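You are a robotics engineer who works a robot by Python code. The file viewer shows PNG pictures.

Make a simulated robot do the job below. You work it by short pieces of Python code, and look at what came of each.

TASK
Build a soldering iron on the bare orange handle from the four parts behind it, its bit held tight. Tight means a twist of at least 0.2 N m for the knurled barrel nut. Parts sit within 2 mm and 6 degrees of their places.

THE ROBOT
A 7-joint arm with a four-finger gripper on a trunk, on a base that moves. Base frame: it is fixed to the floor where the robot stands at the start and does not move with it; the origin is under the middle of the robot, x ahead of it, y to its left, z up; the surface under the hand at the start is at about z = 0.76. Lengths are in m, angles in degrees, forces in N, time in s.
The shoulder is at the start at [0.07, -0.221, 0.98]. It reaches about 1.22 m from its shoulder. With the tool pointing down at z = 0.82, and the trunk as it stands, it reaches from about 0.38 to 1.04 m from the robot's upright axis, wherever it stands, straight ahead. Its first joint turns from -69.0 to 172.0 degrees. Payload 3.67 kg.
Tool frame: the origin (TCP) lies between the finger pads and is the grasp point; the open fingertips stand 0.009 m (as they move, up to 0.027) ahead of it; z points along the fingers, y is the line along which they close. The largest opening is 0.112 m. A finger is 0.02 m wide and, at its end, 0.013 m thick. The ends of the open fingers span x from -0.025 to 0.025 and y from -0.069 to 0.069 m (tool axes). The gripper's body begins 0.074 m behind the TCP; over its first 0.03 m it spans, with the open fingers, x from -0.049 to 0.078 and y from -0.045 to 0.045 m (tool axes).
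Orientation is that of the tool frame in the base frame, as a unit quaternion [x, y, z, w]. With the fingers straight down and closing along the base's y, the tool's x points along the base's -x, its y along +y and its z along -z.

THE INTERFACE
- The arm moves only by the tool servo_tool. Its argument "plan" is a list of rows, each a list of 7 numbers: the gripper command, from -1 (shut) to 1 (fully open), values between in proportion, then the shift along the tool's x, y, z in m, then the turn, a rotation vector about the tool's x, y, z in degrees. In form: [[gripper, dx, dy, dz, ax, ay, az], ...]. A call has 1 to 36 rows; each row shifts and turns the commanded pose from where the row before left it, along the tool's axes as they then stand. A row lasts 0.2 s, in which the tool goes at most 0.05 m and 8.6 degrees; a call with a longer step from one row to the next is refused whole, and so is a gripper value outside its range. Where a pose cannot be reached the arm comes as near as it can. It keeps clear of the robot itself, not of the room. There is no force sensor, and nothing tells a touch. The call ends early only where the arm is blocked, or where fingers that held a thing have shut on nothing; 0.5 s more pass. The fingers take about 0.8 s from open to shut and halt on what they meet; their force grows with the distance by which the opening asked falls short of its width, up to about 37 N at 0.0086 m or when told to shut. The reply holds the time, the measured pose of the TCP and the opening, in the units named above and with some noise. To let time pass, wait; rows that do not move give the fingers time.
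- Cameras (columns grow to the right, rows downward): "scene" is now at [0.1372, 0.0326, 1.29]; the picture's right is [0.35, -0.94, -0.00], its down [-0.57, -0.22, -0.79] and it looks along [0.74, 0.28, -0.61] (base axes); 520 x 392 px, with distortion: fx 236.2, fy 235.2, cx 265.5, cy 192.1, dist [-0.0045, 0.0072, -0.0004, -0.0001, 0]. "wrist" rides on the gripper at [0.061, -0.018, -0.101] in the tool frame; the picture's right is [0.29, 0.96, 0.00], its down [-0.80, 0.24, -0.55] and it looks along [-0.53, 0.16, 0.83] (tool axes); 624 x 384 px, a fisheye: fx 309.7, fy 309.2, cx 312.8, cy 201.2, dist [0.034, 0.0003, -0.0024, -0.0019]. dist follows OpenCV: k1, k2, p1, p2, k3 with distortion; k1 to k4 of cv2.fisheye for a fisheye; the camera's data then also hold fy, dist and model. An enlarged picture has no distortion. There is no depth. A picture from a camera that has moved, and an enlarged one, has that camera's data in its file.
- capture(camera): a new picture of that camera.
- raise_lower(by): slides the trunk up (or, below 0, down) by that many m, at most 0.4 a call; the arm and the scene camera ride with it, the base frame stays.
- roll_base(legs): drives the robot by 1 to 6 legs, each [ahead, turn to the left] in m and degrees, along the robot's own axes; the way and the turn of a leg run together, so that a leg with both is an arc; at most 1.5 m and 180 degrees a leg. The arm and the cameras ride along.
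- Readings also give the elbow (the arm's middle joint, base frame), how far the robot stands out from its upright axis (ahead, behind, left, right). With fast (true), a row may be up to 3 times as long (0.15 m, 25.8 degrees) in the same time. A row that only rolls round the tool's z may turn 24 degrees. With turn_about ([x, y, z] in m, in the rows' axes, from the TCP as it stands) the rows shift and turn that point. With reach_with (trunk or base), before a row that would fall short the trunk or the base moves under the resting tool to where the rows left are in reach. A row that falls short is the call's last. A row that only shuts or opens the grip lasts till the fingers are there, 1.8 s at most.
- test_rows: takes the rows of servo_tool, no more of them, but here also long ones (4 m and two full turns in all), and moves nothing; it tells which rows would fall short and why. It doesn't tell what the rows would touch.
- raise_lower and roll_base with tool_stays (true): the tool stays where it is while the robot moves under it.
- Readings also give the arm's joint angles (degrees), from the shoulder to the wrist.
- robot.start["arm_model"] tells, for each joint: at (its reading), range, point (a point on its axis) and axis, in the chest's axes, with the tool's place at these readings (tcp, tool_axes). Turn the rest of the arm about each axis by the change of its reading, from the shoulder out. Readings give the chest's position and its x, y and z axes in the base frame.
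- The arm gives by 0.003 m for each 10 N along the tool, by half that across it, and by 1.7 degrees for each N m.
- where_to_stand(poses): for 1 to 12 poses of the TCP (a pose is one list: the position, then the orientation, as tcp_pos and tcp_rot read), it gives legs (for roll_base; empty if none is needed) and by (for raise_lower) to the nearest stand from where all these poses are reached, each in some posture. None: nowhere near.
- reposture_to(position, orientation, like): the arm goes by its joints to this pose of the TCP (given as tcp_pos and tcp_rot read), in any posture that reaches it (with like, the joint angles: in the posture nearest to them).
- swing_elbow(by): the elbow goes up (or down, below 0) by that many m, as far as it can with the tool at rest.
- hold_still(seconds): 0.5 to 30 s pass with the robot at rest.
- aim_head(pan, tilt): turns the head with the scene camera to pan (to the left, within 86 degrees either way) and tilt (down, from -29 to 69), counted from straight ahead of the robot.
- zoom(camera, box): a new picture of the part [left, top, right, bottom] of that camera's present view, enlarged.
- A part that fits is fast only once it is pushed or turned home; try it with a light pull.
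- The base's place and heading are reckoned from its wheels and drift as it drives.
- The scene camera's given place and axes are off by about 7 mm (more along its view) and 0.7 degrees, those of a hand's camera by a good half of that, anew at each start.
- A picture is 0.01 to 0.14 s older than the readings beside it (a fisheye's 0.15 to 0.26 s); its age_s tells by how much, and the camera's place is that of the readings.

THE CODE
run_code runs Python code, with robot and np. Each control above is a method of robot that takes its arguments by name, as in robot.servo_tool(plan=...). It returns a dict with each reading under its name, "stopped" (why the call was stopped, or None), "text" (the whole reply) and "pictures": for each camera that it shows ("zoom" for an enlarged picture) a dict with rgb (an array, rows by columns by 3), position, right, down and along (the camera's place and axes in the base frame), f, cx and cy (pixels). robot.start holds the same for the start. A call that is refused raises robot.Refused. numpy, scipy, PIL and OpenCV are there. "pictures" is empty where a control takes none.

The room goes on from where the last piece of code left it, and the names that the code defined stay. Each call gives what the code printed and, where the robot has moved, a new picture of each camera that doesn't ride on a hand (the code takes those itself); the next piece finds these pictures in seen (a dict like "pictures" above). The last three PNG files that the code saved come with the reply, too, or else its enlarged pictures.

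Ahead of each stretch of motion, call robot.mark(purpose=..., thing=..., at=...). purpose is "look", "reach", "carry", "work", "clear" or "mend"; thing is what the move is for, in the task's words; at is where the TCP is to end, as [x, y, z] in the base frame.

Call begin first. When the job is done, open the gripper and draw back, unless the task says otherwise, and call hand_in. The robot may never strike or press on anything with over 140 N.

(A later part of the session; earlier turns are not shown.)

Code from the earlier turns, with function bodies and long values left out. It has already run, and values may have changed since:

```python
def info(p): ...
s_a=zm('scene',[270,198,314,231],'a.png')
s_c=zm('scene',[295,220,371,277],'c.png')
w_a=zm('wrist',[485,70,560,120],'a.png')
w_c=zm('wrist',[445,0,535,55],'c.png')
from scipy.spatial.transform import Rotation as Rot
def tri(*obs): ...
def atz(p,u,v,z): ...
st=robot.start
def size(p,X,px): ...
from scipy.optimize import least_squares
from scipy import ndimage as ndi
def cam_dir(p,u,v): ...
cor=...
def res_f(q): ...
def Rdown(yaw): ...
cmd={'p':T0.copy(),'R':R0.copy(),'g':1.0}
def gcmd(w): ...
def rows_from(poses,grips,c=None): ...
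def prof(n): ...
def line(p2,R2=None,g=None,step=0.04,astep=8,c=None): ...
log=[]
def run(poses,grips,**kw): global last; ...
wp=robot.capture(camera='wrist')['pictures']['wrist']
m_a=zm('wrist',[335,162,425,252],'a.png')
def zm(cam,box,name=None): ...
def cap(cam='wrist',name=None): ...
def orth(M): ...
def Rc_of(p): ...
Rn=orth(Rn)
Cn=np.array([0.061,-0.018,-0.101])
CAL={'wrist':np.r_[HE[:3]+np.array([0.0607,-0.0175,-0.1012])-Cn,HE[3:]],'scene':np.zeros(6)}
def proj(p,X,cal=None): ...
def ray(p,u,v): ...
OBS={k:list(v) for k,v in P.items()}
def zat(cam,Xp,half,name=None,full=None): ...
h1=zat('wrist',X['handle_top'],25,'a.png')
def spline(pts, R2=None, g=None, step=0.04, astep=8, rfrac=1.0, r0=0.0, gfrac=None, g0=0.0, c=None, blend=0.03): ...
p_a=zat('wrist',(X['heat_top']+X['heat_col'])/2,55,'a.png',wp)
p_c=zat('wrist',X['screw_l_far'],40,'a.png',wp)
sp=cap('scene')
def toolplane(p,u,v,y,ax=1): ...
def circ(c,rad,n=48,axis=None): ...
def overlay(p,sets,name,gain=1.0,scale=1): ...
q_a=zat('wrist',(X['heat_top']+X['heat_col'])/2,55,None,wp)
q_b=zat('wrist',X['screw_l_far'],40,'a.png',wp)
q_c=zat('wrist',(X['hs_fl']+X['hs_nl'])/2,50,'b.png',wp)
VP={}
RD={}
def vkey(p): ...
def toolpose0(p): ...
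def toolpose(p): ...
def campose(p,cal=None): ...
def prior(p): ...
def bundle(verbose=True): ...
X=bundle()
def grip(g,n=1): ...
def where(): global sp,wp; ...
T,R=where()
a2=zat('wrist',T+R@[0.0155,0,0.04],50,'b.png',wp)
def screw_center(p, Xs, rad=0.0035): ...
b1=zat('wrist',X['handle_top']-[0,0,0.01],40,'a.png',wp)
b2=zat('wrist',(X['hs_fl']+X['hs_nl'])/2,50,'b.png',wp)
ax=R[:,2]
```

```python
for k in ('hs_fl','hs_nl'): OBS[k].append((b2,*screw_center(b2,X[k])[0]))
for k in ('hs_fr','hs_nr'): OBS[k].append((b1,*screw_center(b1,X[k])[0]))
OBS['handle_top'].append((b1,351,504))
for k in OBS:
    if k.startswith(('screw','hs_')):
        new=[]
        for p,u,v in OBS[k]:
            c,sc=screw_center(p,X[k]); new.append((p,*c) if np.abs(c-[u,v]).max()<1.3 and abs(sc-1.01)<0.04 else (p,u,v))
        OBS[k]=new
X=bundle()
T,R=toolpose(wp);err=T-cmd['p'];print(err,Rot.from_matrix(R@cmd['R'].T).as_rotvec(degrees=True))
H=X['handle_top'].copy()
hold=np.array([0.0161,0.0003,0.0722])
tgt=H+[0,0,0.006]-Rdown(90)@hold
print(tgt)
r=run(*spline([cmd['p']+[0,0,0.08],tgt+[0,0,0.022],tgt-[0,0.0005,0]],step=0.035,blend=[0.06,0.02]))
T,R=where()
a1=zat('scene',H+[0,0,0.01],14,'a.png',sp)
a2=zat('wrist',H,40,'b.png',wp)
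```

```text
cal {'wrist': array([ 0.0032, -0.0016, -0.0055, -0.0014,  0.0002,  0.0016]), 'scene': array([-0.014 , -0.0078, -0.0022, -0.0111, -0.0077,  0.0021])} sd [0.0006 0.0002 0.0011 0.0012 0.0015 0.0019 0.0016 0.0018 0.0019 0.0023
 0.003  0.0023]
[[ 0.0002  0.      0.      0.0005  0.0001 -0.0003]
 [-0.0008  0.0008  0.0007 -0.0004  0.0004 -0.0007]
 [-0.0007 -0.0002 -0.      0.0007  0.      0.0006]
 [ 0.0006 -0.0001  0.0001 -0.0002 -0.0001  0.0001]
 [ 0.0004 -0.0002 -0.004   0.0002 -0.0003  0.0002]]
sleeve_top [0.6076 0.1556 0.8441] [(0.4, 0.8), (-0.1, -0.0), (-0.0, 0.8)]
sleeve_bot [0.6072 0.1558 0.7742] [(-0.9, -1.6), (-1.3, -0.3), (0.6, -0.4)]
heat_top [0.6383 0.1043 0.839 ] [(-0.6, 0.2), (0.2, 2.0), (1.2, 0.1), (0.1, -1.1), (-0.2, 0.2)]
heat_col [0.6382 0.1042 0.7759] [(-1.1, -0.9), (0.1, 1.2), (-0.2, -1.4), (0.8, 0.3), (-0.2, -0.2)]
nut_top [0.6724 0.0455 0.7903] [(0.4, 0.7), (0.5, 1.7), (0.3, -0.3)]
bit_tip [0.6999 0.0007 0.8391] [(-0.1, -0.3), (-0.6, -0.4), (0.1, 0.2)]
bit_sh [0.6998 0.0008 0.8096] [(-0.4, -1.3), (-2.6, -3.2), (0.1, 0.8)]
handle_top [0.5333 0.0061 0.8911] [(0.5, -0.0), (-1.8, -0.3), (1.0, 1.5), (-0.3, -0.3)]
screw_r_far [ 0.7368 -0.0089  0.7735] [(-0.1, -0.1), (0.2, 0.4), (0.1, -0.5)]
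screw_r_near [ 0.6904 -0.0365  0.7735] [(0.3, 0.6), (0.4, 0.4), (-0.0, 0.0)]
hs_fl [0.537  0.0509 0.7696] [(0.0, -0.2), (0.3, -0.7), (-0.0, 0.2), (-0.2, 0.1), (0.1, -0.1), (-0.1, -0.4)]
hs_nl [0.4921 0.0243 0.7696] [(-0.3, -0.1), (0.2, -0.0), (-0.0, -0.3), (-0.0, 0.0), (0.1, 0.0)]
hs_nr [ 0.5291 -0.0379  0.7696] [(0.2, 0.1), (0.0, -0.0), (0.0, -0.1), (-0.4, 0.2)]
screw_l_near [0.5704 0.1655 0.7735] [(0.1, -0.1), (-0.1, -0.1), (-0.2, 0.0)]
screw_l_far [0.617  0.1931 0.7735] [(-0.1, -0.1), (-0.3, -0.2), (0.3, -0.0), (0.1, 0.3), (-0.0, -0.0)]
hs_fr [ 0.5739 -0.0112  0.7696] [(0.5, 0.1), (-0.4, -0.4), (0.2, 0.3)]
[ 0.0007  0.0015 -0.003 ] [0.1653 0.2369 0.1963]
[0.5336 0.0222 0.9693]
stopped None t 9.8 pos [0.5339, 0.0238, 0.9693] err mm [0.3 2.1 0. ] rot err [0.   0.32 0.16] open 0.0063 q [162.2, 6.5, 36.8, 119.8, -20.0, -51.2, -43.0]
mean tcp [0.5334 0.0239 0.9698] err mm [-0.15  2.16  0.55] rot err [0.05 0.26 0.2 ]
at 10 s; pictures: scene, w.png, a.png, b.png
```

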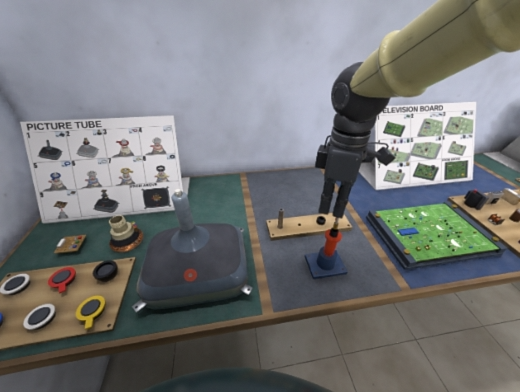

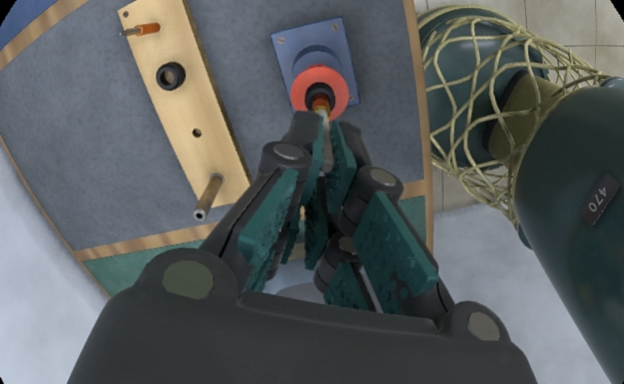

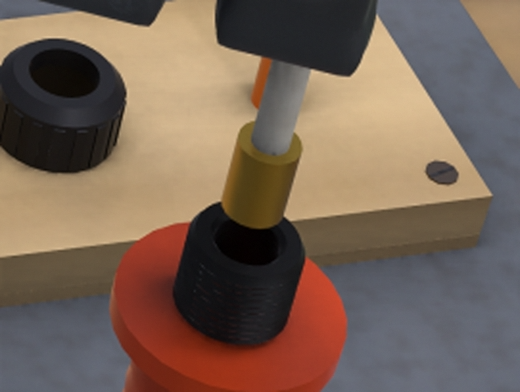

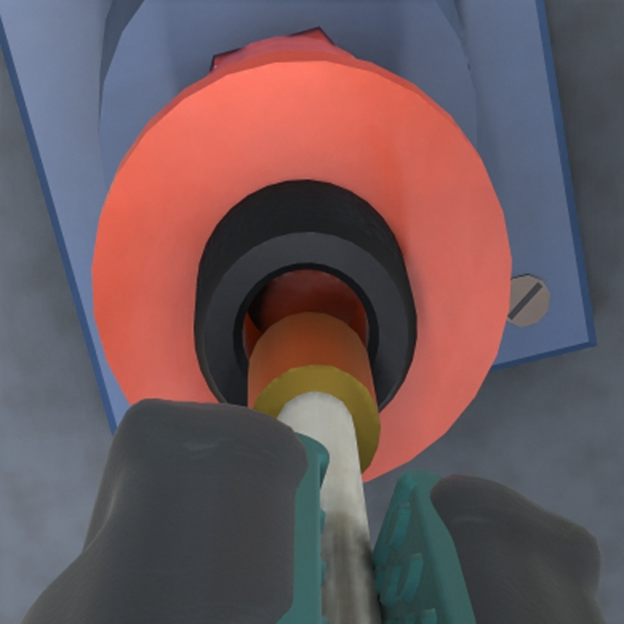

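```python
SCR=[k for k in X if k.startswith(('screw','hs_'))]
def find_screws(full,keys=None):
    out=[]
    for k in keys or SCR:
        u,v=proj(full,X[k]);Hh,W=full['rgb'].shape[:2]
        if not(8<u<W-8 and 8<v<Hh-8): continue
        p=zat(full['cam'],X[k],45 if full['cam']=='wrist' else 25,None,full)
        c,sc=screw_center(p,X[k]);out.append((k,p,c,sc))
    return out
def localize(full,keys=None,add=False):
    fs=[o for o in find_screws(full,keys) if abs(o[3]-1.01)<0.05]
    VP.pop(vkey(full),None)
    T0_,R0_=prior(full) if full['cam']=='wrist' else campose(full)
    sg=np.array([.001]*3+[.001]*3)
    def f(q):
        VP[vkey(full)]=(T0_+q[:3],Rot.from_rotvec(q[3:]).as_matrix()@R0_)
        return np.r_[np.concatenate([(proj(p,X[k])-c)/0.5 for k,p,c,sc in fs]),q/sg]
    s=least_squares(f,np.zeros(6),loss='soft_l1',x_scale=0.001)
    s=least_squares(f,s.x,loss='cauchy',x_scale=0.001);res=f(s.x)[:-6].reshape(-1,2)*0.5
    print('loc',full['cam'],'d mm',(s.x[:3]*1000).round(2),'deg',np.degrees(s.x[3:]).round(2),{o[0]:e.round(1).tolist() for o,e in zip(fs,res)})
    if add:
        for (k,p,c,sc),e in zip(fs,res):
            if np.abs(e).max()<3: OBS[k].append((p,*c))
    return VP[vkey(full)]
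T,R=localize(wp,['screw_r_far','screw_l_near','hs_fr','hs_nr','hs_nl'],add=True);print(T,T-cmd['p'],wp['age_s'],sp['age_s'])
localize(sp,['screw_r_near','screw_l_near','screw_l_far','hs_fl','hs_nr','hs_nl'])
ax=R[:,2]
overlay(a2,[circ(H,0.009),circ(H,0.0063),circ(T+R@hold,0.005,32,ax),circ(H-[0,0,0.016],0.02)],'a.png',1.4,1)
print('plug-H',T+R@hold-H)
c1=zat('wrist',(X['bit_sh']+X['nut_top'])/2,50,'b.png',wp)
c2=zat('wrist',(X['sleeve_top']+X['sleeve_bot'])/2,35,'c.png',wp)
for k in ('bit_tip','bit_sh','nut_top'): print(k,proj(c1,X[k]))
for k in ('sleeve_top','sleeve_bot'): print(k,proj(c2,X[k]))
```

```text
loc wrist d mm [ 1.61  0.65 -3.42] deg [-0.   -0.01 -0.08] {'screw_r_far': [-0.0, -0.1], 'screw_l_near': [-13.1, -0.1], 'hs_fr': [10.2, 1.9], 'hs_nr': [13.4, 0.0], 'hs_nl': [-17.9, -14.5]}
[0.5351 0.0246 0.9664] [ 0.0015  0.0028 -0.0029] 0.194 0.039
loc scene d mm [ 0.38  0.39 -0.22] deg [-0.02  0.02 -0.  ] {'screw_r_near': [1.0, 0.3], 'screw_l_near': [-0.1, 0.2], 'screw_l_far': [0.1, 0.6], 'hs_fl': [-0.1, -0.3], 'hs_nr': [0.2, -0.2], 'hs_nl': [-0.6, -0.2]}
plug-H [0.0012 0.0024 0.0031]
bit_tip [157.1304 210.3847]
bit_sh [258.9679 213.7171]
nut_top [451.6581 483.1746]
sleeve_top [243.0034 465.1131]
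sleeve_bot [391.8213 181.0838]
at 10 s; pictures: a.png, b.png, c.png
```

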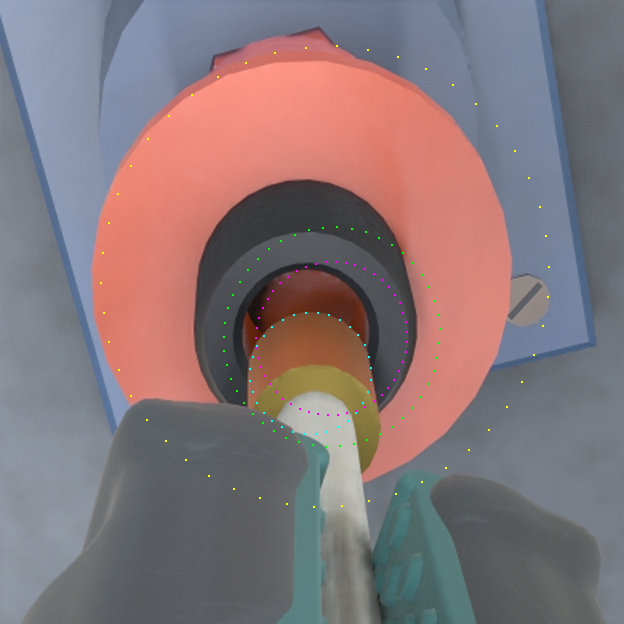

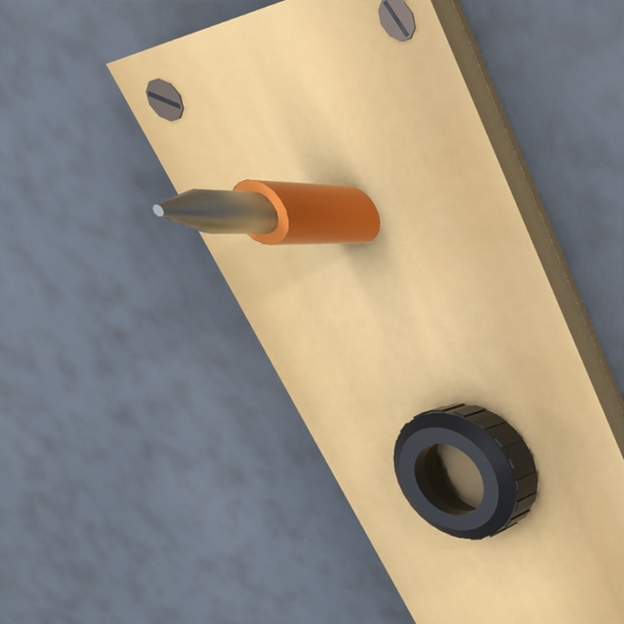

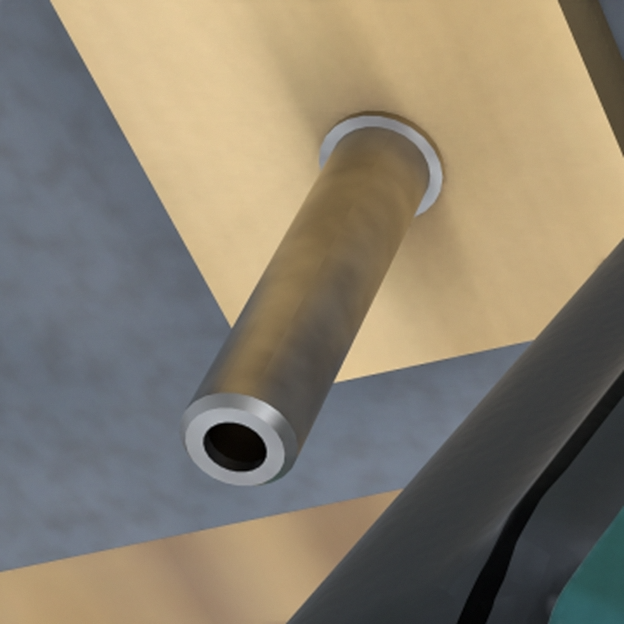

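```python
OBS['screw_r_far']=OBS['screw_r_far'][:3]
def localize(full,keys=None,add=False,extra=()):
    VP.pop(vkey(full),None)
    T0_,R0_=prior(full) if full['cam']=='wrist' else campose(full)
    VP[vkey(full)]=(T0_,R0_)
    fs=[o for o in find_screws(full,keys) if abs(o[3]-1.01)<0.05]+list(extra)
    sg=np.array([.001,.001,.003]+[.001]*3)
    def f(q):
        VP[vkey(full)]=(T0_+q[:3]*1e-3,Rot.from_rotvec(q[3:]*1e-3).as_matrix()@R0_)
        return np.r_[np.concatenate([(proj(p,X[k])-c)/0.5 for k,p,c,sc in fs]),q*1e-3/sg]
    while True:
        s=least_squares(f,np.zeros(6),method='lm');res=f(s.x)[:-6].reshape(-1,2)*0.5
        e=np.linalg.norm(res,axis=1)
        if e.max()<2.5 or len(fs)<=2: break
        print('drop',fs[e.argmax()][0],e.round(1));fs.pop(e.argmax())
    print('loc',full['cam'],'d mm',(s.x[:3]).round(2),'deg',np.degrees(s.x[3:]*1e-3).round(2),{o[0]:e.round(1).tolist() for o,e in zip(fs,res)})
    if add:
        for (k,p,c,sc),e in zip(fs,res):
            if np.abs(e).max()<3: OBS[k].append((p,*c))
    return VP[vkey(full)]
T,R=localize(wp,['screw_r_far','screw_l_near','hs_fr','hs_nr','hs_nl']);print(T,T-cmd['p'])
ax=R[:,2]
overlay(a2,[circ(H,0.009),circ(H,0.0063),circ(T+R@hold,0.005,32,ax),circ(H-[0,0,0.016],0.019)],'a.png',1.4,1)
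print('plug-H',T+R@hold-H)
for k in ('bit_tip','bit_sh','nut_top'): print(k,proj(c1,X[k]))
for k in ('sleeve_top','sleeve_bot'): print(k,proj(c2,X[k]))
```

```text
drop hs_nl [ 6.7  7.3 12.9 15.7]
loc wrist d mm [-0.25  0.02 -0.28] deg [0.   0.   0.01] {'screw_r_far': [0.0, -0.1], 'hs_fr': [0.1, 0.3], 'hs_nr': [-0.1, -0.2]}
[0.5332 0.0239 0.9696] [-0.0004  0.0022  0.0003]
plug-H [-0.0007  0.0017  0.0063]
bit_tip [157.3644 209.4141]
bit_sh [257.9874 212.7883]
nut_top [448.7432 479.9418]
sleeve_top [233.2726 449.1354]
sleeve_bot [382.5342 169.8152]
at 10 s; pictures: a.png
```

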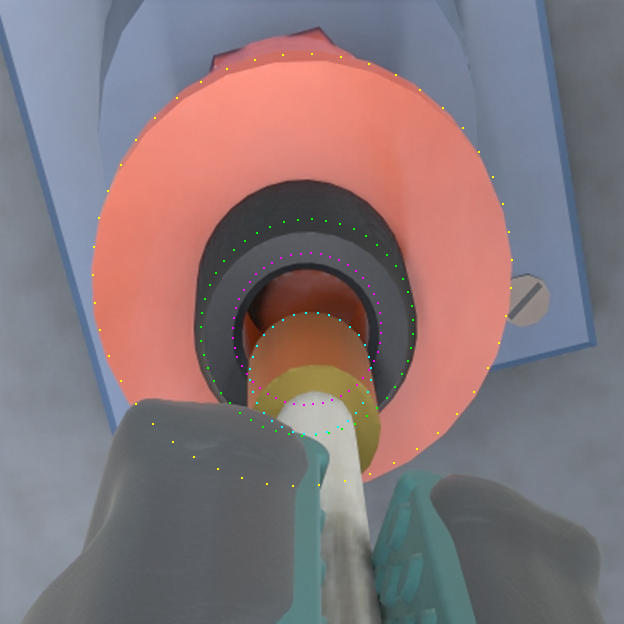

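```python
def edges(p,P3,tang,k=8,sig=0.8,gamma=0.5):
    im=ndi.gaussian_filter((p['rgb']/255.)**gamma*255,(sig,sig,0))
    U=proj(p,P3);Tn=proj(p,P3+tang*1e-4)-U;Tn/=np.linalg.norm(Tn,axis=1,keepdims=True);N=np.c_[Tn[:,1],-Tn[:,0]]
    ts=np.arange(-k,k+.01,0.2)
    S=0
    for w in (-1.5,0,1.5):
        Q=U[:,None,:]+N[:,None,:]*ts[None,:,None]+w*Tn[:,None,:]
        S=S+np.stack([ndi.map_coordinates(im[...,c],[Q[...,1],Q[...,0]],order=3,mode='nearest') for c in range(3)],-1)/3
    G=np.linalg.norm(np.gradient(S,axis=1),axis=-1)/0.2
    return U+N*ts[G.argmax(1)][:,None],N,G.max(1)
def fitcirc(p,c,rad,arc=(-180,180),k=8,free_r=True,show=None):
    # horizontal circle at known height; arc angles counted from the side facing the camera
    c=np.array(c,float);C,_=campose(p);a0=np.arctan2(*(C-c)[1::-1])
    arcs=arc if hasattr(arc[0],'__len__') else [arc]
    a=np.concatenate([a0+np.radians(np.arange(x,y,3.)) for x,y in arcs]);E=np.c_[np.cos(a),np.sin(a),0*a];Tg=np.c_[-np.sin(a),np.cos(a),0*a]
    for kk in (k,max(3,k/2),2.5):
        U,N,G=edges(p,c+rad*E,Tg,kk);w=np.minimum(G/np.median(G),1)
        def f(q): return np.r_[w*((proj(p,c+[q[0]*1e-3,q[1]*1e-3,0]+(rad+q[2]*1e-3)*E)-U)*N).sum(1),q[2]*(0.1 if free_r else 1e3)]
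        s=least_squares(f,np.zeros(3),loss='soft_l1',f_scale=0.5);c[:2]+=s.x[:2]*1e-3;rad+=s.x[2]*1e-3
    print('circ',(c*1000).round(2),'r',round(rad*1000,2),'mad',np.median(np.abs(s.fun)).round(2),'px',proj(p,c).round(1))
    return c,rad
def fitcyl(p,c0,z0,z1,rad,k=8,sides=(1,-1)):
    # lateral offset (mm, to the camera's right) of a near-vertical cylinder at z0 and z1
    c0=np.array(c0,float);C,_=campose(p);d=np.r_[(c0-C)[:2],0];D=np.linalg.norm(d);d/=D;l=np.array([d[1],-d[0],0])
    t=np.linspace(0,1,30);q=np.zeros(3)
    def pts(q):
        r_=rad+q[2]*1e-3;s_=r_/D
        return np.concatenate([np.r_[c0[:2],0]+np.outer(z0+(z1-z0)*t,[0,0,1])+np.outer((q[0]+(q[1]-q[0])*t)*1e-3+sd*r_*np.sqrt(1-s_*s_),l)-d*r_*s_ for sd in sides])
    for kk in (k,max(3,k/2),2.5):
        P3=pts(q);U,N,G=edges(p,P3,np.tile([0,0,1.],(len(P3),1)),kk)
        s=least_squares(lambda q:np.r_[((proj(p,pts(q))-U)*N).sum(1),q[2]*(0.1 if len(sides)==2 else 1e3)],q,loss='soft_l1',f_scale=0.5);q=s.x
    print('cyl lateral dir',l.round(2),'off mm',q[:2].round(2),'r',round(rad*1000+q[2],2),'mad',np.median(np.abs(s.fun)).round(2))
    return l,q
hw,_=fitcirc(a2,H+[0,0.0008,0],0.0062,(-90,90),k=5)
fw,fr=fitcirc(a2,H+[0,0.0008,-0.016],0.019,(-110,150),k=5)
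print('scene');hs,_=fitcirc(a1,H,0.009,(100,260),k=5)
fitcyl(a1,H,H[2]-0.013,H[2]-0.002,0.0095)
fitcyl(a1,H,H[2]+0.008,H[2]+0.02,0.005)
fs_,_=fitcirc(a1,H-[0,0,0.016],0.019,(-130,130),k=5)
print('h1');fitcirc(h1,H,0.009,k=8);fitcirc(h1,H-[0,0,0.016],0.019,(-130,130),k=8)
print('b1');fitcirc(b1,H,0.009,k=4);fitcirc(b1,H-[0,0,0.016],0.019,(-120,120),k=5)
print('w_c');fitcirc(w_c,H,0.009,k=4);fitcirc(w_c,H-[0,0,0.016],0.019,(-120,120),k=5)
overlay(a1,[circ(hs,0.009),circ(fs_,0.019),circ(T+R@hold,0.005,32,ax),circ(T+R@(hold-[0,0,0.015]),0.005,32,ax)],'a.png',1.5,2)
```

```text
circ [533.19   6.79 891.08] r 6.17 mad 0.1 px [305.5 337.9]
circ [533.16   6.72 875.08] r 19.05 mad 0.46 px [301.2 287.9]
scene
circ [533.17   6.27 891.08] r 8.7 mad 0.08 px [247.6 238.3]
cyl lateral dir [-0.05 -1.    0.  ] off mm [-0.12 -0.12] r 9.44 mad 0.1
cyl lateral dir [-0.05 -1.    0.  ] off mm [-0.78 -0.79] r 4.98 mad 0.1
circ [533.33   6.25 875.08] r 19.04 mad 0.18 px [229.6 304. ]
h1
circ [533.76   5.92 891.08] r 9.4 mad 0.25 px [286.6 320.9]
circ [533.06   6.54 875.08] r 19.09 mad 0.27 px [218.4 276.6]
b1
circ [533.07   6.48 891.08] r 8.69 mad 0.13 px [349.9 505.7]
circ [533.13   6.49 875.08] r 19.14 mad 0.09 px [282.9 512.2]
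w_c
circ [533.55   5.74 891.08] r 9.43 mad 0.23 px [455.3 299.3]
circ [533.13   6.7  875.08] r 19.12 mad 0.1 px [417.2 302.5]
at 10 s; pictures: a.png
```

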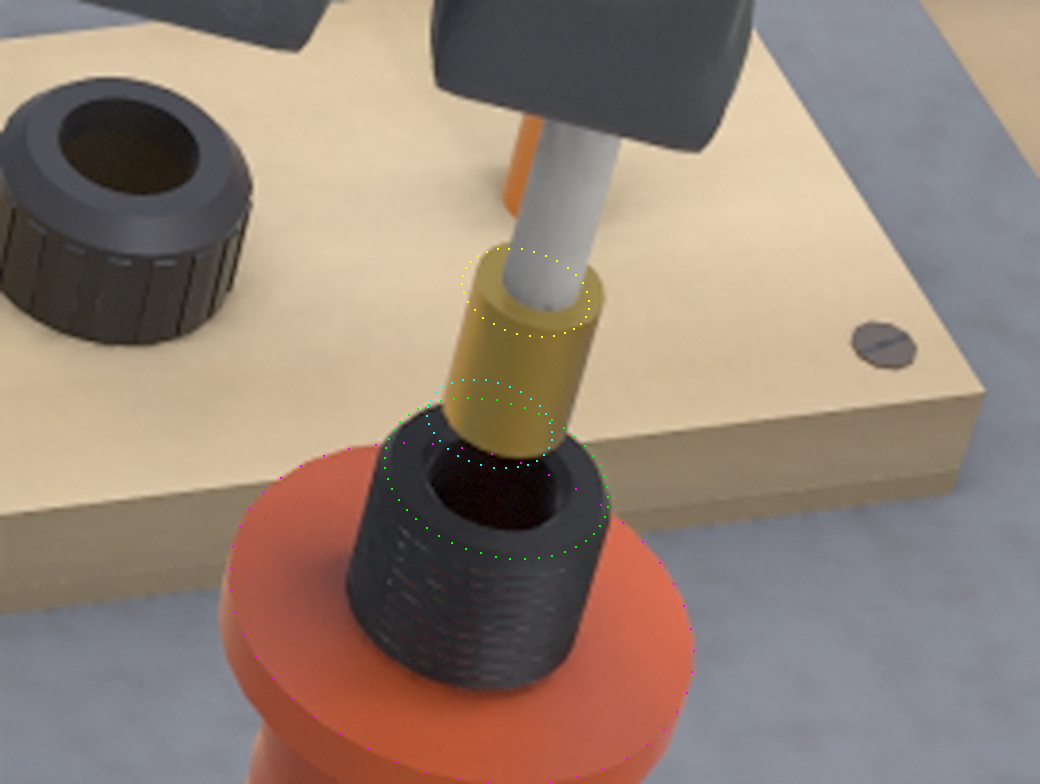

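```python
localize(wp,['screw_r_far','hs_fr','hs_nr'],add=True)
OBS['screw_r_near'].append((c1,*screw_center(c1,X['screw_r_near'])[0]))
OBS['bit_tip'].append((c1,158,210));OBS['sleeve_top'].append((c2,234.3,446.8));OBS['nut_top'].append((c1,448.5,479))
OBS['flange']=[]
for p,arc in ((a2,(-110,150)),(h1,(-130,130)),(b1,(-120,120)),(w_c,(-120,120)),(s_c,(-130,130))):
    c,_=fitcirc(p,[0.5331,0.0065,0.8751],0.0191,arc,k=3);OBS['flange'].append((p,*proj(p,c)))
OBS['handle_top']=[(a2,305.5,337.9),(b1,349.9,505.7),(s_c,*proj(s_c,fitcirc(s_c,H,0.0087,(100,260),k=3)[0])),(h1,*proj(h1,fitcirc(h1,[0.5332,0.0066,0.8911],0.0062,k=5)[0]))]
X=bundle()
H=X['handle_top'].copy()
def settle(pg,n=1):
    ps,gs=pg;return ps+[ps[-1]]*n,gs+[gs[-1]]*n
r=run(*settle(line(cmd['p']+[0.0005,-0.0008,-0.005],step=0.003)))
T,R=where()
T,R=localize(wp,['screw_r_far','hs_fr','hs_nr']);print(T,T-cmd['p'],'plug-H',T+R@hold-H)
localize(sp,['screw_r_near','screw_l_near','screw_l_far','hs_fl','hs_nr','hs_nl'])
a1=zat('scene',H+[0,0,0.01],14,'a.png',sp)
a2=zat('wrist',H,40,'b.png',wp)
fitcyl(a1,H,H[2]-0.013,H[2]-0.002,0.0095)
fitcyl(a1,H,H[2]+0.004,H[2]+0.015,0.005)
```

```text
loc wrist d mm [-0.26  0.02 -0.27] deg [0.   0.   0.01] {'screw_r_far': [0.0, -0.1], 'hs_fr': [0.1, 0.3], 'hs_nr': [-0.1, -0.2]}
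circ [533.17   6.72 875.1 ] r 19.05 mad 0.41 px [301.2 287.9]
circ [533.07   6.53 875.1 ] r 19.09 mad 0.27 px [218.4 276.6]
circ [533.14   6.49 875.1 ] r 19.14 mad 0.09 px [282.9 512.2]
circ [533.13   6.69 875.1 ] r 19.12 mad 0.11 px [417.2 302.5]
circ [533.6    6.26 875.1 ] r 19.13 mad 0.1 px [261.3 100.8]
circ [533.41   6.24 891.08] r 8.72 mad 0.06 px [270.2  68.7]
circ [533.     6.61 891.1 ] r 6.15 mad 0.33 px [294.2 325.9]
cal {'wrist': array([ 0.0034, -0.0016, -0.0057, -0.0012, -0.0003,  0.0019]), 'scene': array([-0.0141, -0.0071, -0.0028, -0.0119, -0.0089,  0.0012])} sd [0.0006 0.0002 0.001  0.0011 0.0013 0.0017 0.0013 0.0016 0.0017 0.002
 0.0023 0.0021]
[[ 0.0002  0.0001  0.0001  0.0005  0.0002 -0.0004]
 [-0.0007  0.0009  0.0007 -0.0007  0.0007 -0.0007]
 [-0.0002 -0.0002 -0.      0.0009  0.      0.0003]
 [-0.0005 -0.0002 -0.      0.0005  0.0001  0.0005]
 [ 0.0007 -0.      0.0001 -0.0003  0.     -0.    ]
 [ 0.0006 -0.0002 -0.0038  0.0001 -0.0006  0.0002]]
sleeve_top [0.6078 0.1555 0.8443] [(0.4, 0.9), (-0.4, -0.1), (-0.0, 0.5), (-0.0, 0.2)]
sleeve_bot [0.6075 0.1556 0.7746] [(-1.0, -1.7), (-1.3, -0.4), (0.6, -0.5)]
heat_top [0.6384 0.1042 0.8393] [(-0.5, 0.2), (0.1, 1.9), (1.4, -0.0), (0.0, -1.0), (-0.2, 0.3)]
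heat_col [0.6384 0.104  0.7763] [(-1.2, -1.0), (0.1, 1.1), (-0.1, -1.4), (0.7, 0.3), (-0.2, -0.2)]
nut_top [0.6726 0.0453 0.7908] [(0.7, 0.5), (0.4, 1.8), (0.1, -0.4), (0.3, 0.5)]
bit_tip [0.7    0.0006 0.8395] [(-0.0, -0.4), (-0.7, -0.3), (0.1, 0.3), (0.0, 0.0)]
bit_sh [0.6999 0.0007 0.81  ] [(-0.4, -1.3), (-2.7, -3.2), (0.1, 0.8)]
handle_top [0.5333 0.0065 0.8916] [(0.4, -0.6), (0.1, 0.3), (-0.4, -0.4), (-0.1, 0.5)]
screw_r_far [ 0.7369 -0.009   0.774 ] [(-0.3, -0.1), (0.2, 0.5), (-0.0, -0.4), (0.2, -0.1)]
screw_r_near [ 0.6905 -0.0366  0.774 ] [(0.3, 0.7), (0.4, 0.4), (-0.0, -0.0), (-0.1, -0.0)]
hs_fl [0.5372 0.0508 0.7699] [(0.0, -0.2), (0.4, -0.7), (0.0, 0.3), (-0.2, 0.1), (0.1, -0.1), (-0.1, -0.5)]
hs_nl [0.4923 0.0243 0.7699] [(-0.2, -0.1), (0.3, 0.0), (0.0, -0.2), (0.0, 0.0), (-0.0, -0.0)]
hs_nr [ 0.5293 -0.038   0.7699] [(0.4, 0.3), (0.0, -0.1), (0.2, -0.1), (-0.4, 0.2), (-0.2, 0.0)]
screw_l_near [0.5706 0.1653 0.774 ] [(0.1, -0.1), (-0.1, -0.1), (-0.1, -0.1)]
screw_l_far [0.6172 0.1929 0.774 ] [(0.0, -0.1), (-0.3, -0.1), (0.3, -0.2), (0.1, 0.2), (-0.0, -0.1)]
hs_fr [ 0.5741 -0.0113  0.7699] [(0.3, 0.1), (-0.4, -0.5), (0.2, 0.2), (0.0, 0.1)]
flange [0.5333 0.0065 0.8755] [(0.0, -0.5), (0.2, 0.6), (0.1, 0.2), (-0.3, -0.1), (-0.4, 0.2)]
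stopped None t 10.7 pos [0.5336, 0.0226, 0.964] err mm [-0.5  1.7 -0.3] rot err [0.16 0.32 0.16] open 0.0063 q [161.9, 6.3, 36.6, 120.1, -20.2, -50.6, -43.0]
mean tcp [0.5337 0.0224 0.9649] err mm [-0.36  1.46  0.6 ] rot err [0.13 0.27 0.19]
loc wrist d mm [-0.08  0.36  0.05] deg [ 0.   -0.01  0.  ] {'screw_r_far': [-0.1, -0.0], 'hs_fr': [0.2, 0.1], 'hs_nr': [-0.2, -0.1]}
[0.5337 0.0228 0.9649] [-0.0004  0.0018  0.0006] plug-H [-0.0002  0.0003  0.0011]
loc scene d mm [0.11 0.49 0.15] deg [-0.02  0.02 -0.03] {'screw_r_near': [0.6, 0.3], 'screw_l_near': [-0.0, -0.0], 'screw_l_far': [-0.1, 0.5], 'hs_fl': [-0.1, -0.2], 'hs_nr': [0.2, -0.3], 'hs_nl': [-0.5, -0.2]}
cyl lateral dir [-0.05 -1.    0.  ] off mm [0.16 0.16] r 9.43 mad 0.09
cyl lateral dir [-0.05 -1.    0.  ] off mm [0.33 0.37] r 5.0 mad 0.14
at 11 s; pictures: scene, w.png, a.png, b.png
```

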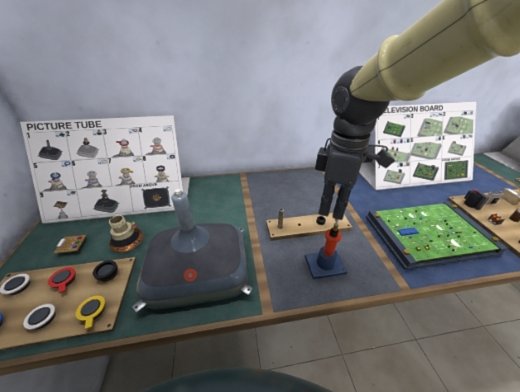

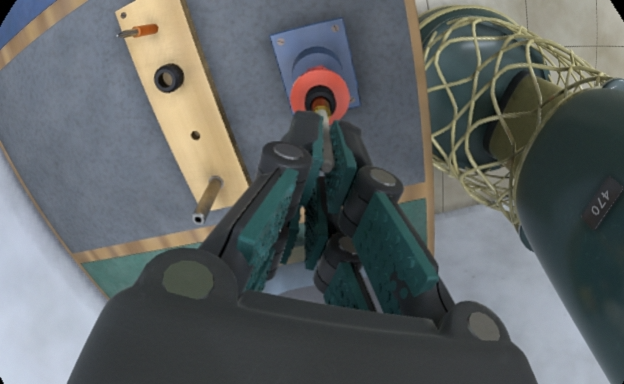

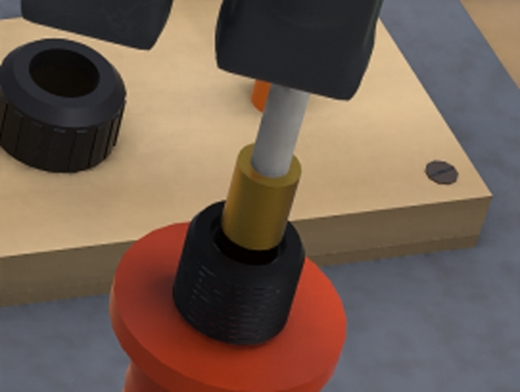

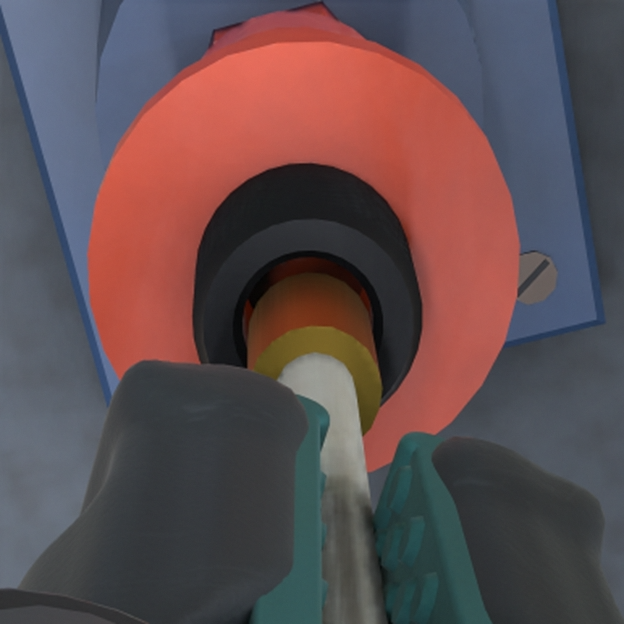

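```python
robot.mark(purpose='work',thing='white heating element into the orange handle',at=(cmd['p']+[0,0,-0.021]).tolist())
r=run(*settle(line(cmd['p']+[0.0001,0,-0.019],step=0.004)))
WK=['screw_r_far','hs_fr','hs_nr'];SK=['screw_r_near','screw_l_near','screw_l_far','hs_fl','hs_nr','hs_nl']
def look(zc=0.01,half=14,wk=None,sk=None):
    global T,R,a1,a2
    where()
    T,R=localize(wp,wk or WK);print('TCP',T,'err mm',((T-cmd['p'])*1e3).round(2),'end-H mm',((T+R@hold-H)*1e3).round(2))
    localize(sp,sk or SK)
    a1=zat('scene',H+[0,0,zc],half,'a.png',sp)
    a2=zat('wrist',T+R@(hold-[0,0,0.02]),50,'b.png',wp)
look()
```

```text
stopped None t 12.4 pos [0.5344, 0.0221, 0.948] err mm [0.2 1.2 2.7] rot err [0.16 0.32 0.16] open 0.0063 q [160.8, 5.7, 36.1, 120.9, -20.8, -48.6, -42.7]
mean tcp [0.5341 0.0219 0.9477] err mm [-0.12  0.96  2.39] rot err [0.16 0.26 0.22]
loc wrist d mm [ 0.37  0.19 -0.19] deg [ 0.   -0.01 -0.02] {'screw_r_far': [-0.1, -0.1], 'hs_fr': [0.3, 0.2], 'hs_nr': [-0.3, -0.1]}
TCP [0.5344 0.0221 0.9475] err mm [0.25 1.15 2.19] end-H mm [  0.57  -0.32 -16.33]
loc scene d mm [0.13 0.47 0.04] deg [-0.02  0.02 -0.03] {'screw_r_near': [0.6, 0.3], 'screw_l_near': [-0.0, 0.0], 'screw_l_far': [-0.1, 0.4], 'hs_fl': [-0.1, -0.2], 'hs_nr': [0.1, -0.2], 'hs_nl': [-0.5, -0.3]}
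at 12 s; pictures: scene, w.png, a.png, b.png
```

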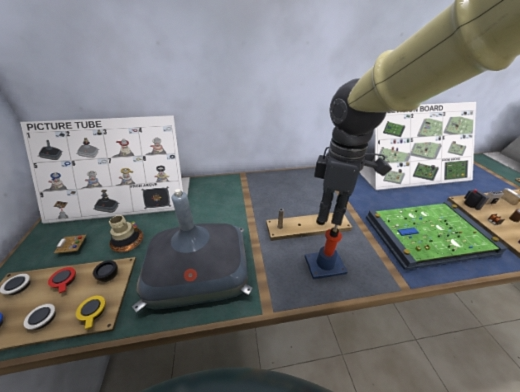

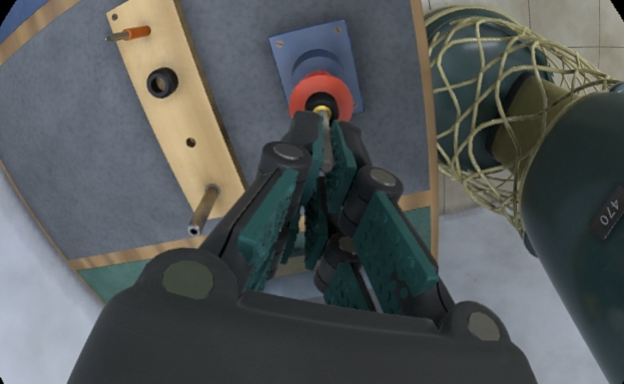

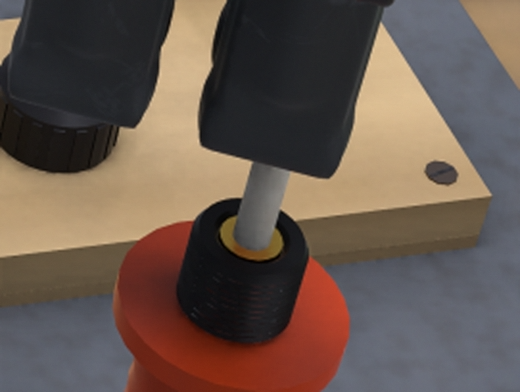

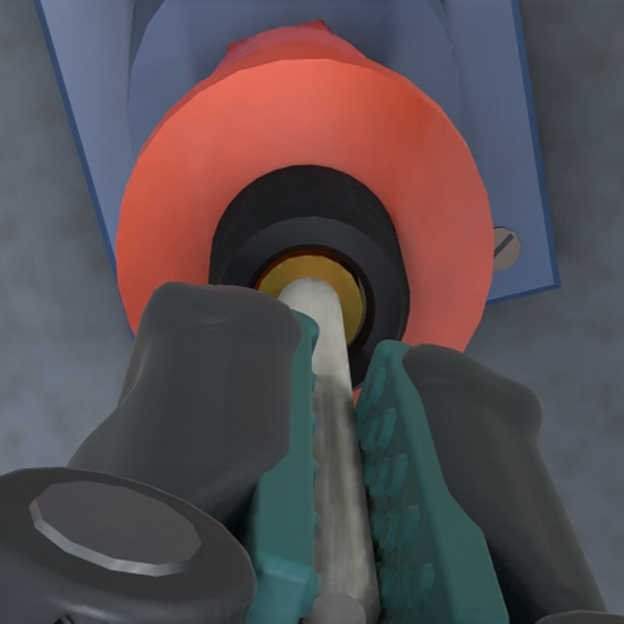

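```python
def meas_heater():
    fitcirc(a1,H,0.0087,((100,160),(200,260)),k=6)
    fitcirc(a1,X['flange'],0.0191,(-130,130),k=6)
    fitcirc(a1,H,0.005,(-100,100),k=4)
meas_heater()
a1_before=a1
r=run(*settle(line(cmd['p']+[0,0,-0.0045],step=0.0025)))
look();meas_heater()
```

```text
circ [533.73   5.81 891.57] r 8.64 mad 0.1 px [251.3 236.1]
circ [533.86   5.85 875.52] r 18.98 mad 0.17 px [232.7 302.1]
circ [533.48   5.81 891.57] r 5.11 mad 0.13 px [251.1 237.2]
stopped None t 13.1 pos [0.5352, 0.0228, 0.9464] err mm [1.  1.9 5.6] rot err [-0.16  0.16  0.16] open 0.0063 q [160.8, 5.4, 36.0, 120.8, -20.8, -48.5, -42.6]
mean tcp [0.5349 0.0225 0.9471] err mm [0.67 1.55 6.27] rot err [-0.12  0.09  0.18]
loc wrist d mm [-0.55  0.46 -0.27] deg [0.01 0.   0.02] {'screw_r_far': [-0.0, 0.0], 'hs_fr': [0.1, 0.2], 'hs_nr': [-0.1, -0.2]}
TCP [0.5343 0.0229 0.9468] err mm [0.13 2.01 6.01] end-H mm [  0.64   0.18 -16.94]
loc scene d mm [0.15 0.46 0.19] deg [-0.02  0.03 -0.04] {'screw_r_near': [0.6, 0.4], 'screw_l_near': [-0.0, 0.1], 'screw_l_far': [-0.2, 0.4], 'hs_fl': [-0.1, -0.2], 'hs_nr': [0.2, -0.2], 'hs_nl': [-0.4, -0.4]}
circ [533.66   6.16 891.57] r 8.65 mad 0.12 px [248.7 236.1]
circ [533.81   6.16 875.52] r 18.98 mad 0.12 px [230.4 302.1]
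circ [533.44   6.2  891.57] r 5.1 mad 0.11 px [248.3 236.9]
at 13 s; pictures: scene, w.png, a.png, b.png
```

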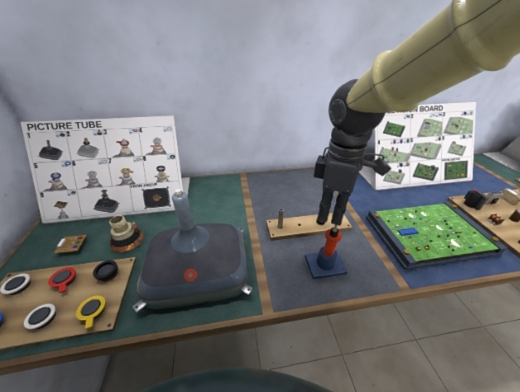

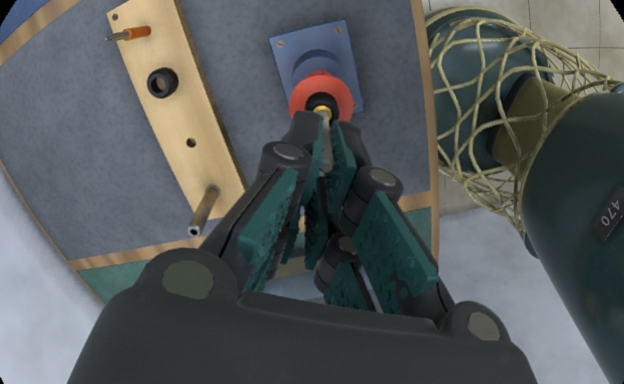

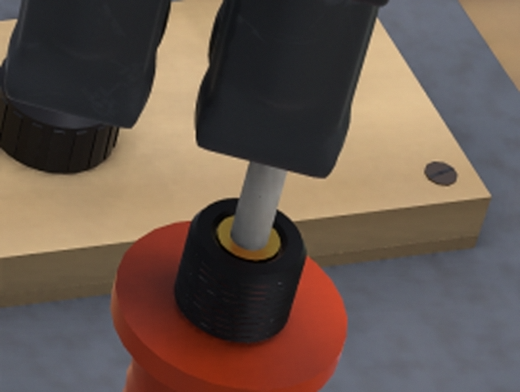

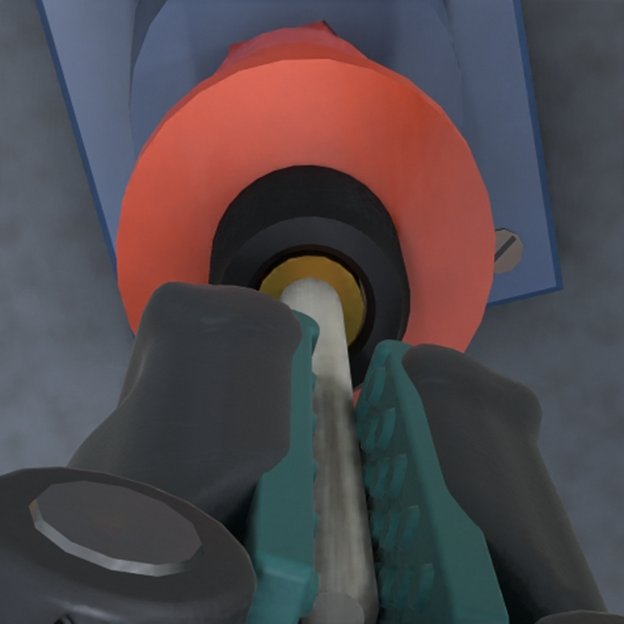

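```python
z_contact=cmd['p'][2]+0.0062
robot.mark(purpose='work',thing='white heating element, light pull',at=(cmd['p']+[0,0,0.0085]).tolist())
r=run(*settle(line(cmd['p']+[0,0,0.0088],step=0.004)))
look();meas_heater()
```

```text
stopped None t 14.2 pos [0.5353, 0.0223, 0.9486] err mm [ 1.1  1.4 -1. ] rot err [0.16 0.16 0.16] open 0.0063 q [161.1, 5.8, 36.1, 120.8, -20.7, -48.9, -42.8]
mean tcp [0.5352 0.022  0.9493] err mm [ 0.98  1.09 -0.29] rot err [0.15 0.16 0.2 ]
loc wrist d mm [-1.47  0.11 -0.54] deg [ 0.    0.01 -0.  ] {'screw_r_far': [-0.0, -0.1], 'hs_fr': [0.2, 0.3], 'hs_nr': [-0.2, -0.2]}
TCP [0.5337 0.0221 0.9488] err mm [-0.49  1.2  -0.83] end-H mm [ -0.08  -0.29 -15.05]
loc scene d mm [0.17 0.49 0.16] deg [-0.02  0.02 -0.04] {'screw_r_near': [0.6, 0.3], 'screw_l_near': [-0.1, -0.0], 'screw_l_far': [-0.1, 0.5], 'hs_fl': [-0.1, -0.3], 'hs_nr': [0.2, -0.1], 'hs_nl': [-0.5, -0.3]}
circ [536.01   7.51 891.57] r 7.13 mad 0.37 px [242.9 223.7]
circ [532.11   5.74 875.52] r 19.18 mad 0.46 px [232.  309.5]
circ [533.89   6.27 891.57] r 4.22 mad 0.57 px [248.7 234.5]
at 14 s; pictures: scene, w.png, a.png, b.png
```

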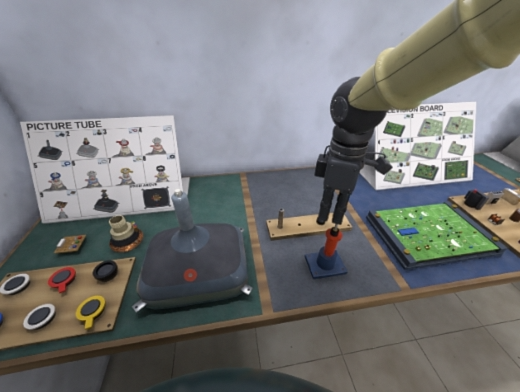

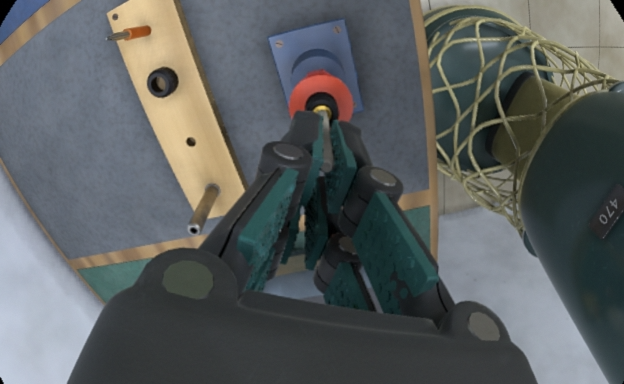

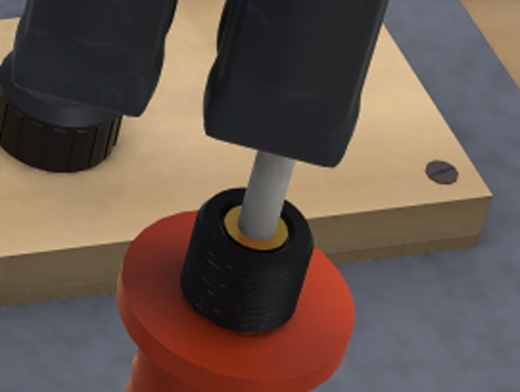

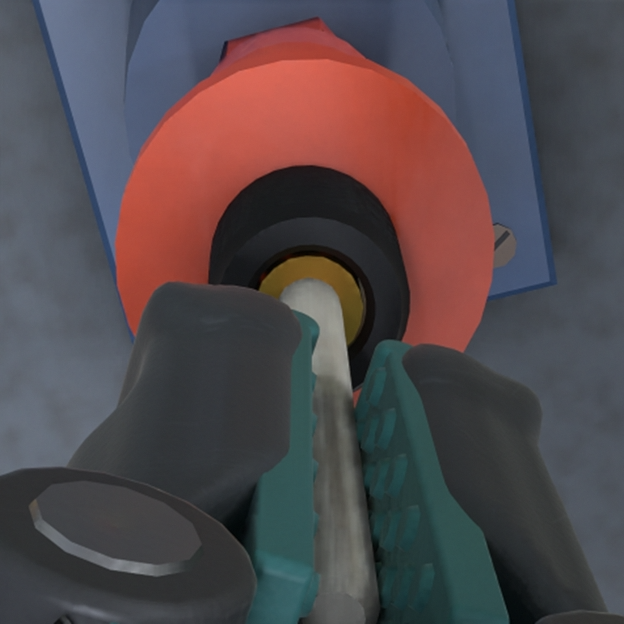

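```python
def chain(*fs):
    c=dict(cmd);PS=[];GS=[]
    for f in fs:
        ps,gs=f(c);PS+=ps;GS+=gs;c=dict(p=ps[-1][0],R=ps[-1][1],g=gs[-1])
    return PS,GS
robot.mark(purpose='work',thing='orange handle back down in its holder',at=[cmd['p'][0],cmd['p'][1],z_contact])
r=run(*line([cmd['p'][0],cmd['p'][1]+0.0003,z_contact-0.0008],step=0.002))
robot.mark(purpose='clear',thing='white heating element',at=[cmd['p'][0],cmd['p'][1],1.0])
r=grip(gcmd(0.024))
B=np.array([0.6999,0.0006])
gb=np.array([B[0]-0.0003,B[1]+0.015-0.001,0.823])
robot.mark(purpose='reach',thing='copper bit',at=gb.tolist())
pg=spline([[cmd['p'][0],cmd['p'][1],1.015],[gb[0],gb[1],0.93],gb],step=0.03,blend=[0.03,0.05])
print(np.array([p for p,_ in pg[0]]))
r=run(*settle(pg))
where()
for k in SCR: print(k,proj(wp,X[k]).round())
a2=zat('wrist',X['bit_sh'],55,'b.png',wp)
a1=zat('scene',X['bit_sh'],20,'a.png',sp)
print(proj(a2,X['bit_tip']))
```

```text
stopped None t 15.0 pos [0.5343, 0.0247, 0.9476] err mm [0.1 3.5 1.4] rot err [0.   0.32 0.16] open 0.0063 q [160.8, 5.6, 36.1, 120.7, -20.7, -48.7, -42.7]
stopped None t 15.6 pos [0.5343, 0.0228, 0.9468] err mm [0.1 1.6 0.6] rot err [ 0.16 -0.    0.16] open 0.0241 q [160.9, 5.5, 36.1, 121.0, -20.8, -48.2, -42.6]
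[[0.5342 0.0212 0.9579]
 [0.5342 0.0212 0.9814]
 [0.5453 0.0208 1.0055]
 [0.5724 0.0197 0.9954]
 [0.5985 0.0187 0.982 ]
 [0.6245 0.0176 0.9686]
 [0.6506 0.0166 0.9552]
 [0.6751 0.0156 0.9392]
 [0.6923 0.0149 0.9158]
 [0.6993 0.0146 0.8875]
 [0.6996 0.0146 0.8582]
 [0.6996 0.0146 0.8347]
 [0.6996 0.0146 0.823 ]]
stopped None t 18.6 pos [0.7007, 0.0167, 0.8237] err mm [1.1 2.1 0.7] rot err [ 0.16 -0.    0.16] open 0.0241 q [141.0, 1.0, 28.6, 103.5, -26.4, -44.4, -48.3]
mean tcp [0.7014 0.0166 0.8243] err mm [1.76 2.04 1.35] rot err [ 0.23 -0.04  0.18]
screw_r_far [261.  83.]
screw_r_near [366.  58.]
hs_fl [500. 244.]
hs_nl [552. 229.]
hs_nr [569. 151.]
screw_l_near [401. 328.]
screw_l_far [344. 338.]
hs_fr [511. 163.]
[326.1421 514.5008]
at 19 s; pictures: scene, w.png, b.png, a.png
```

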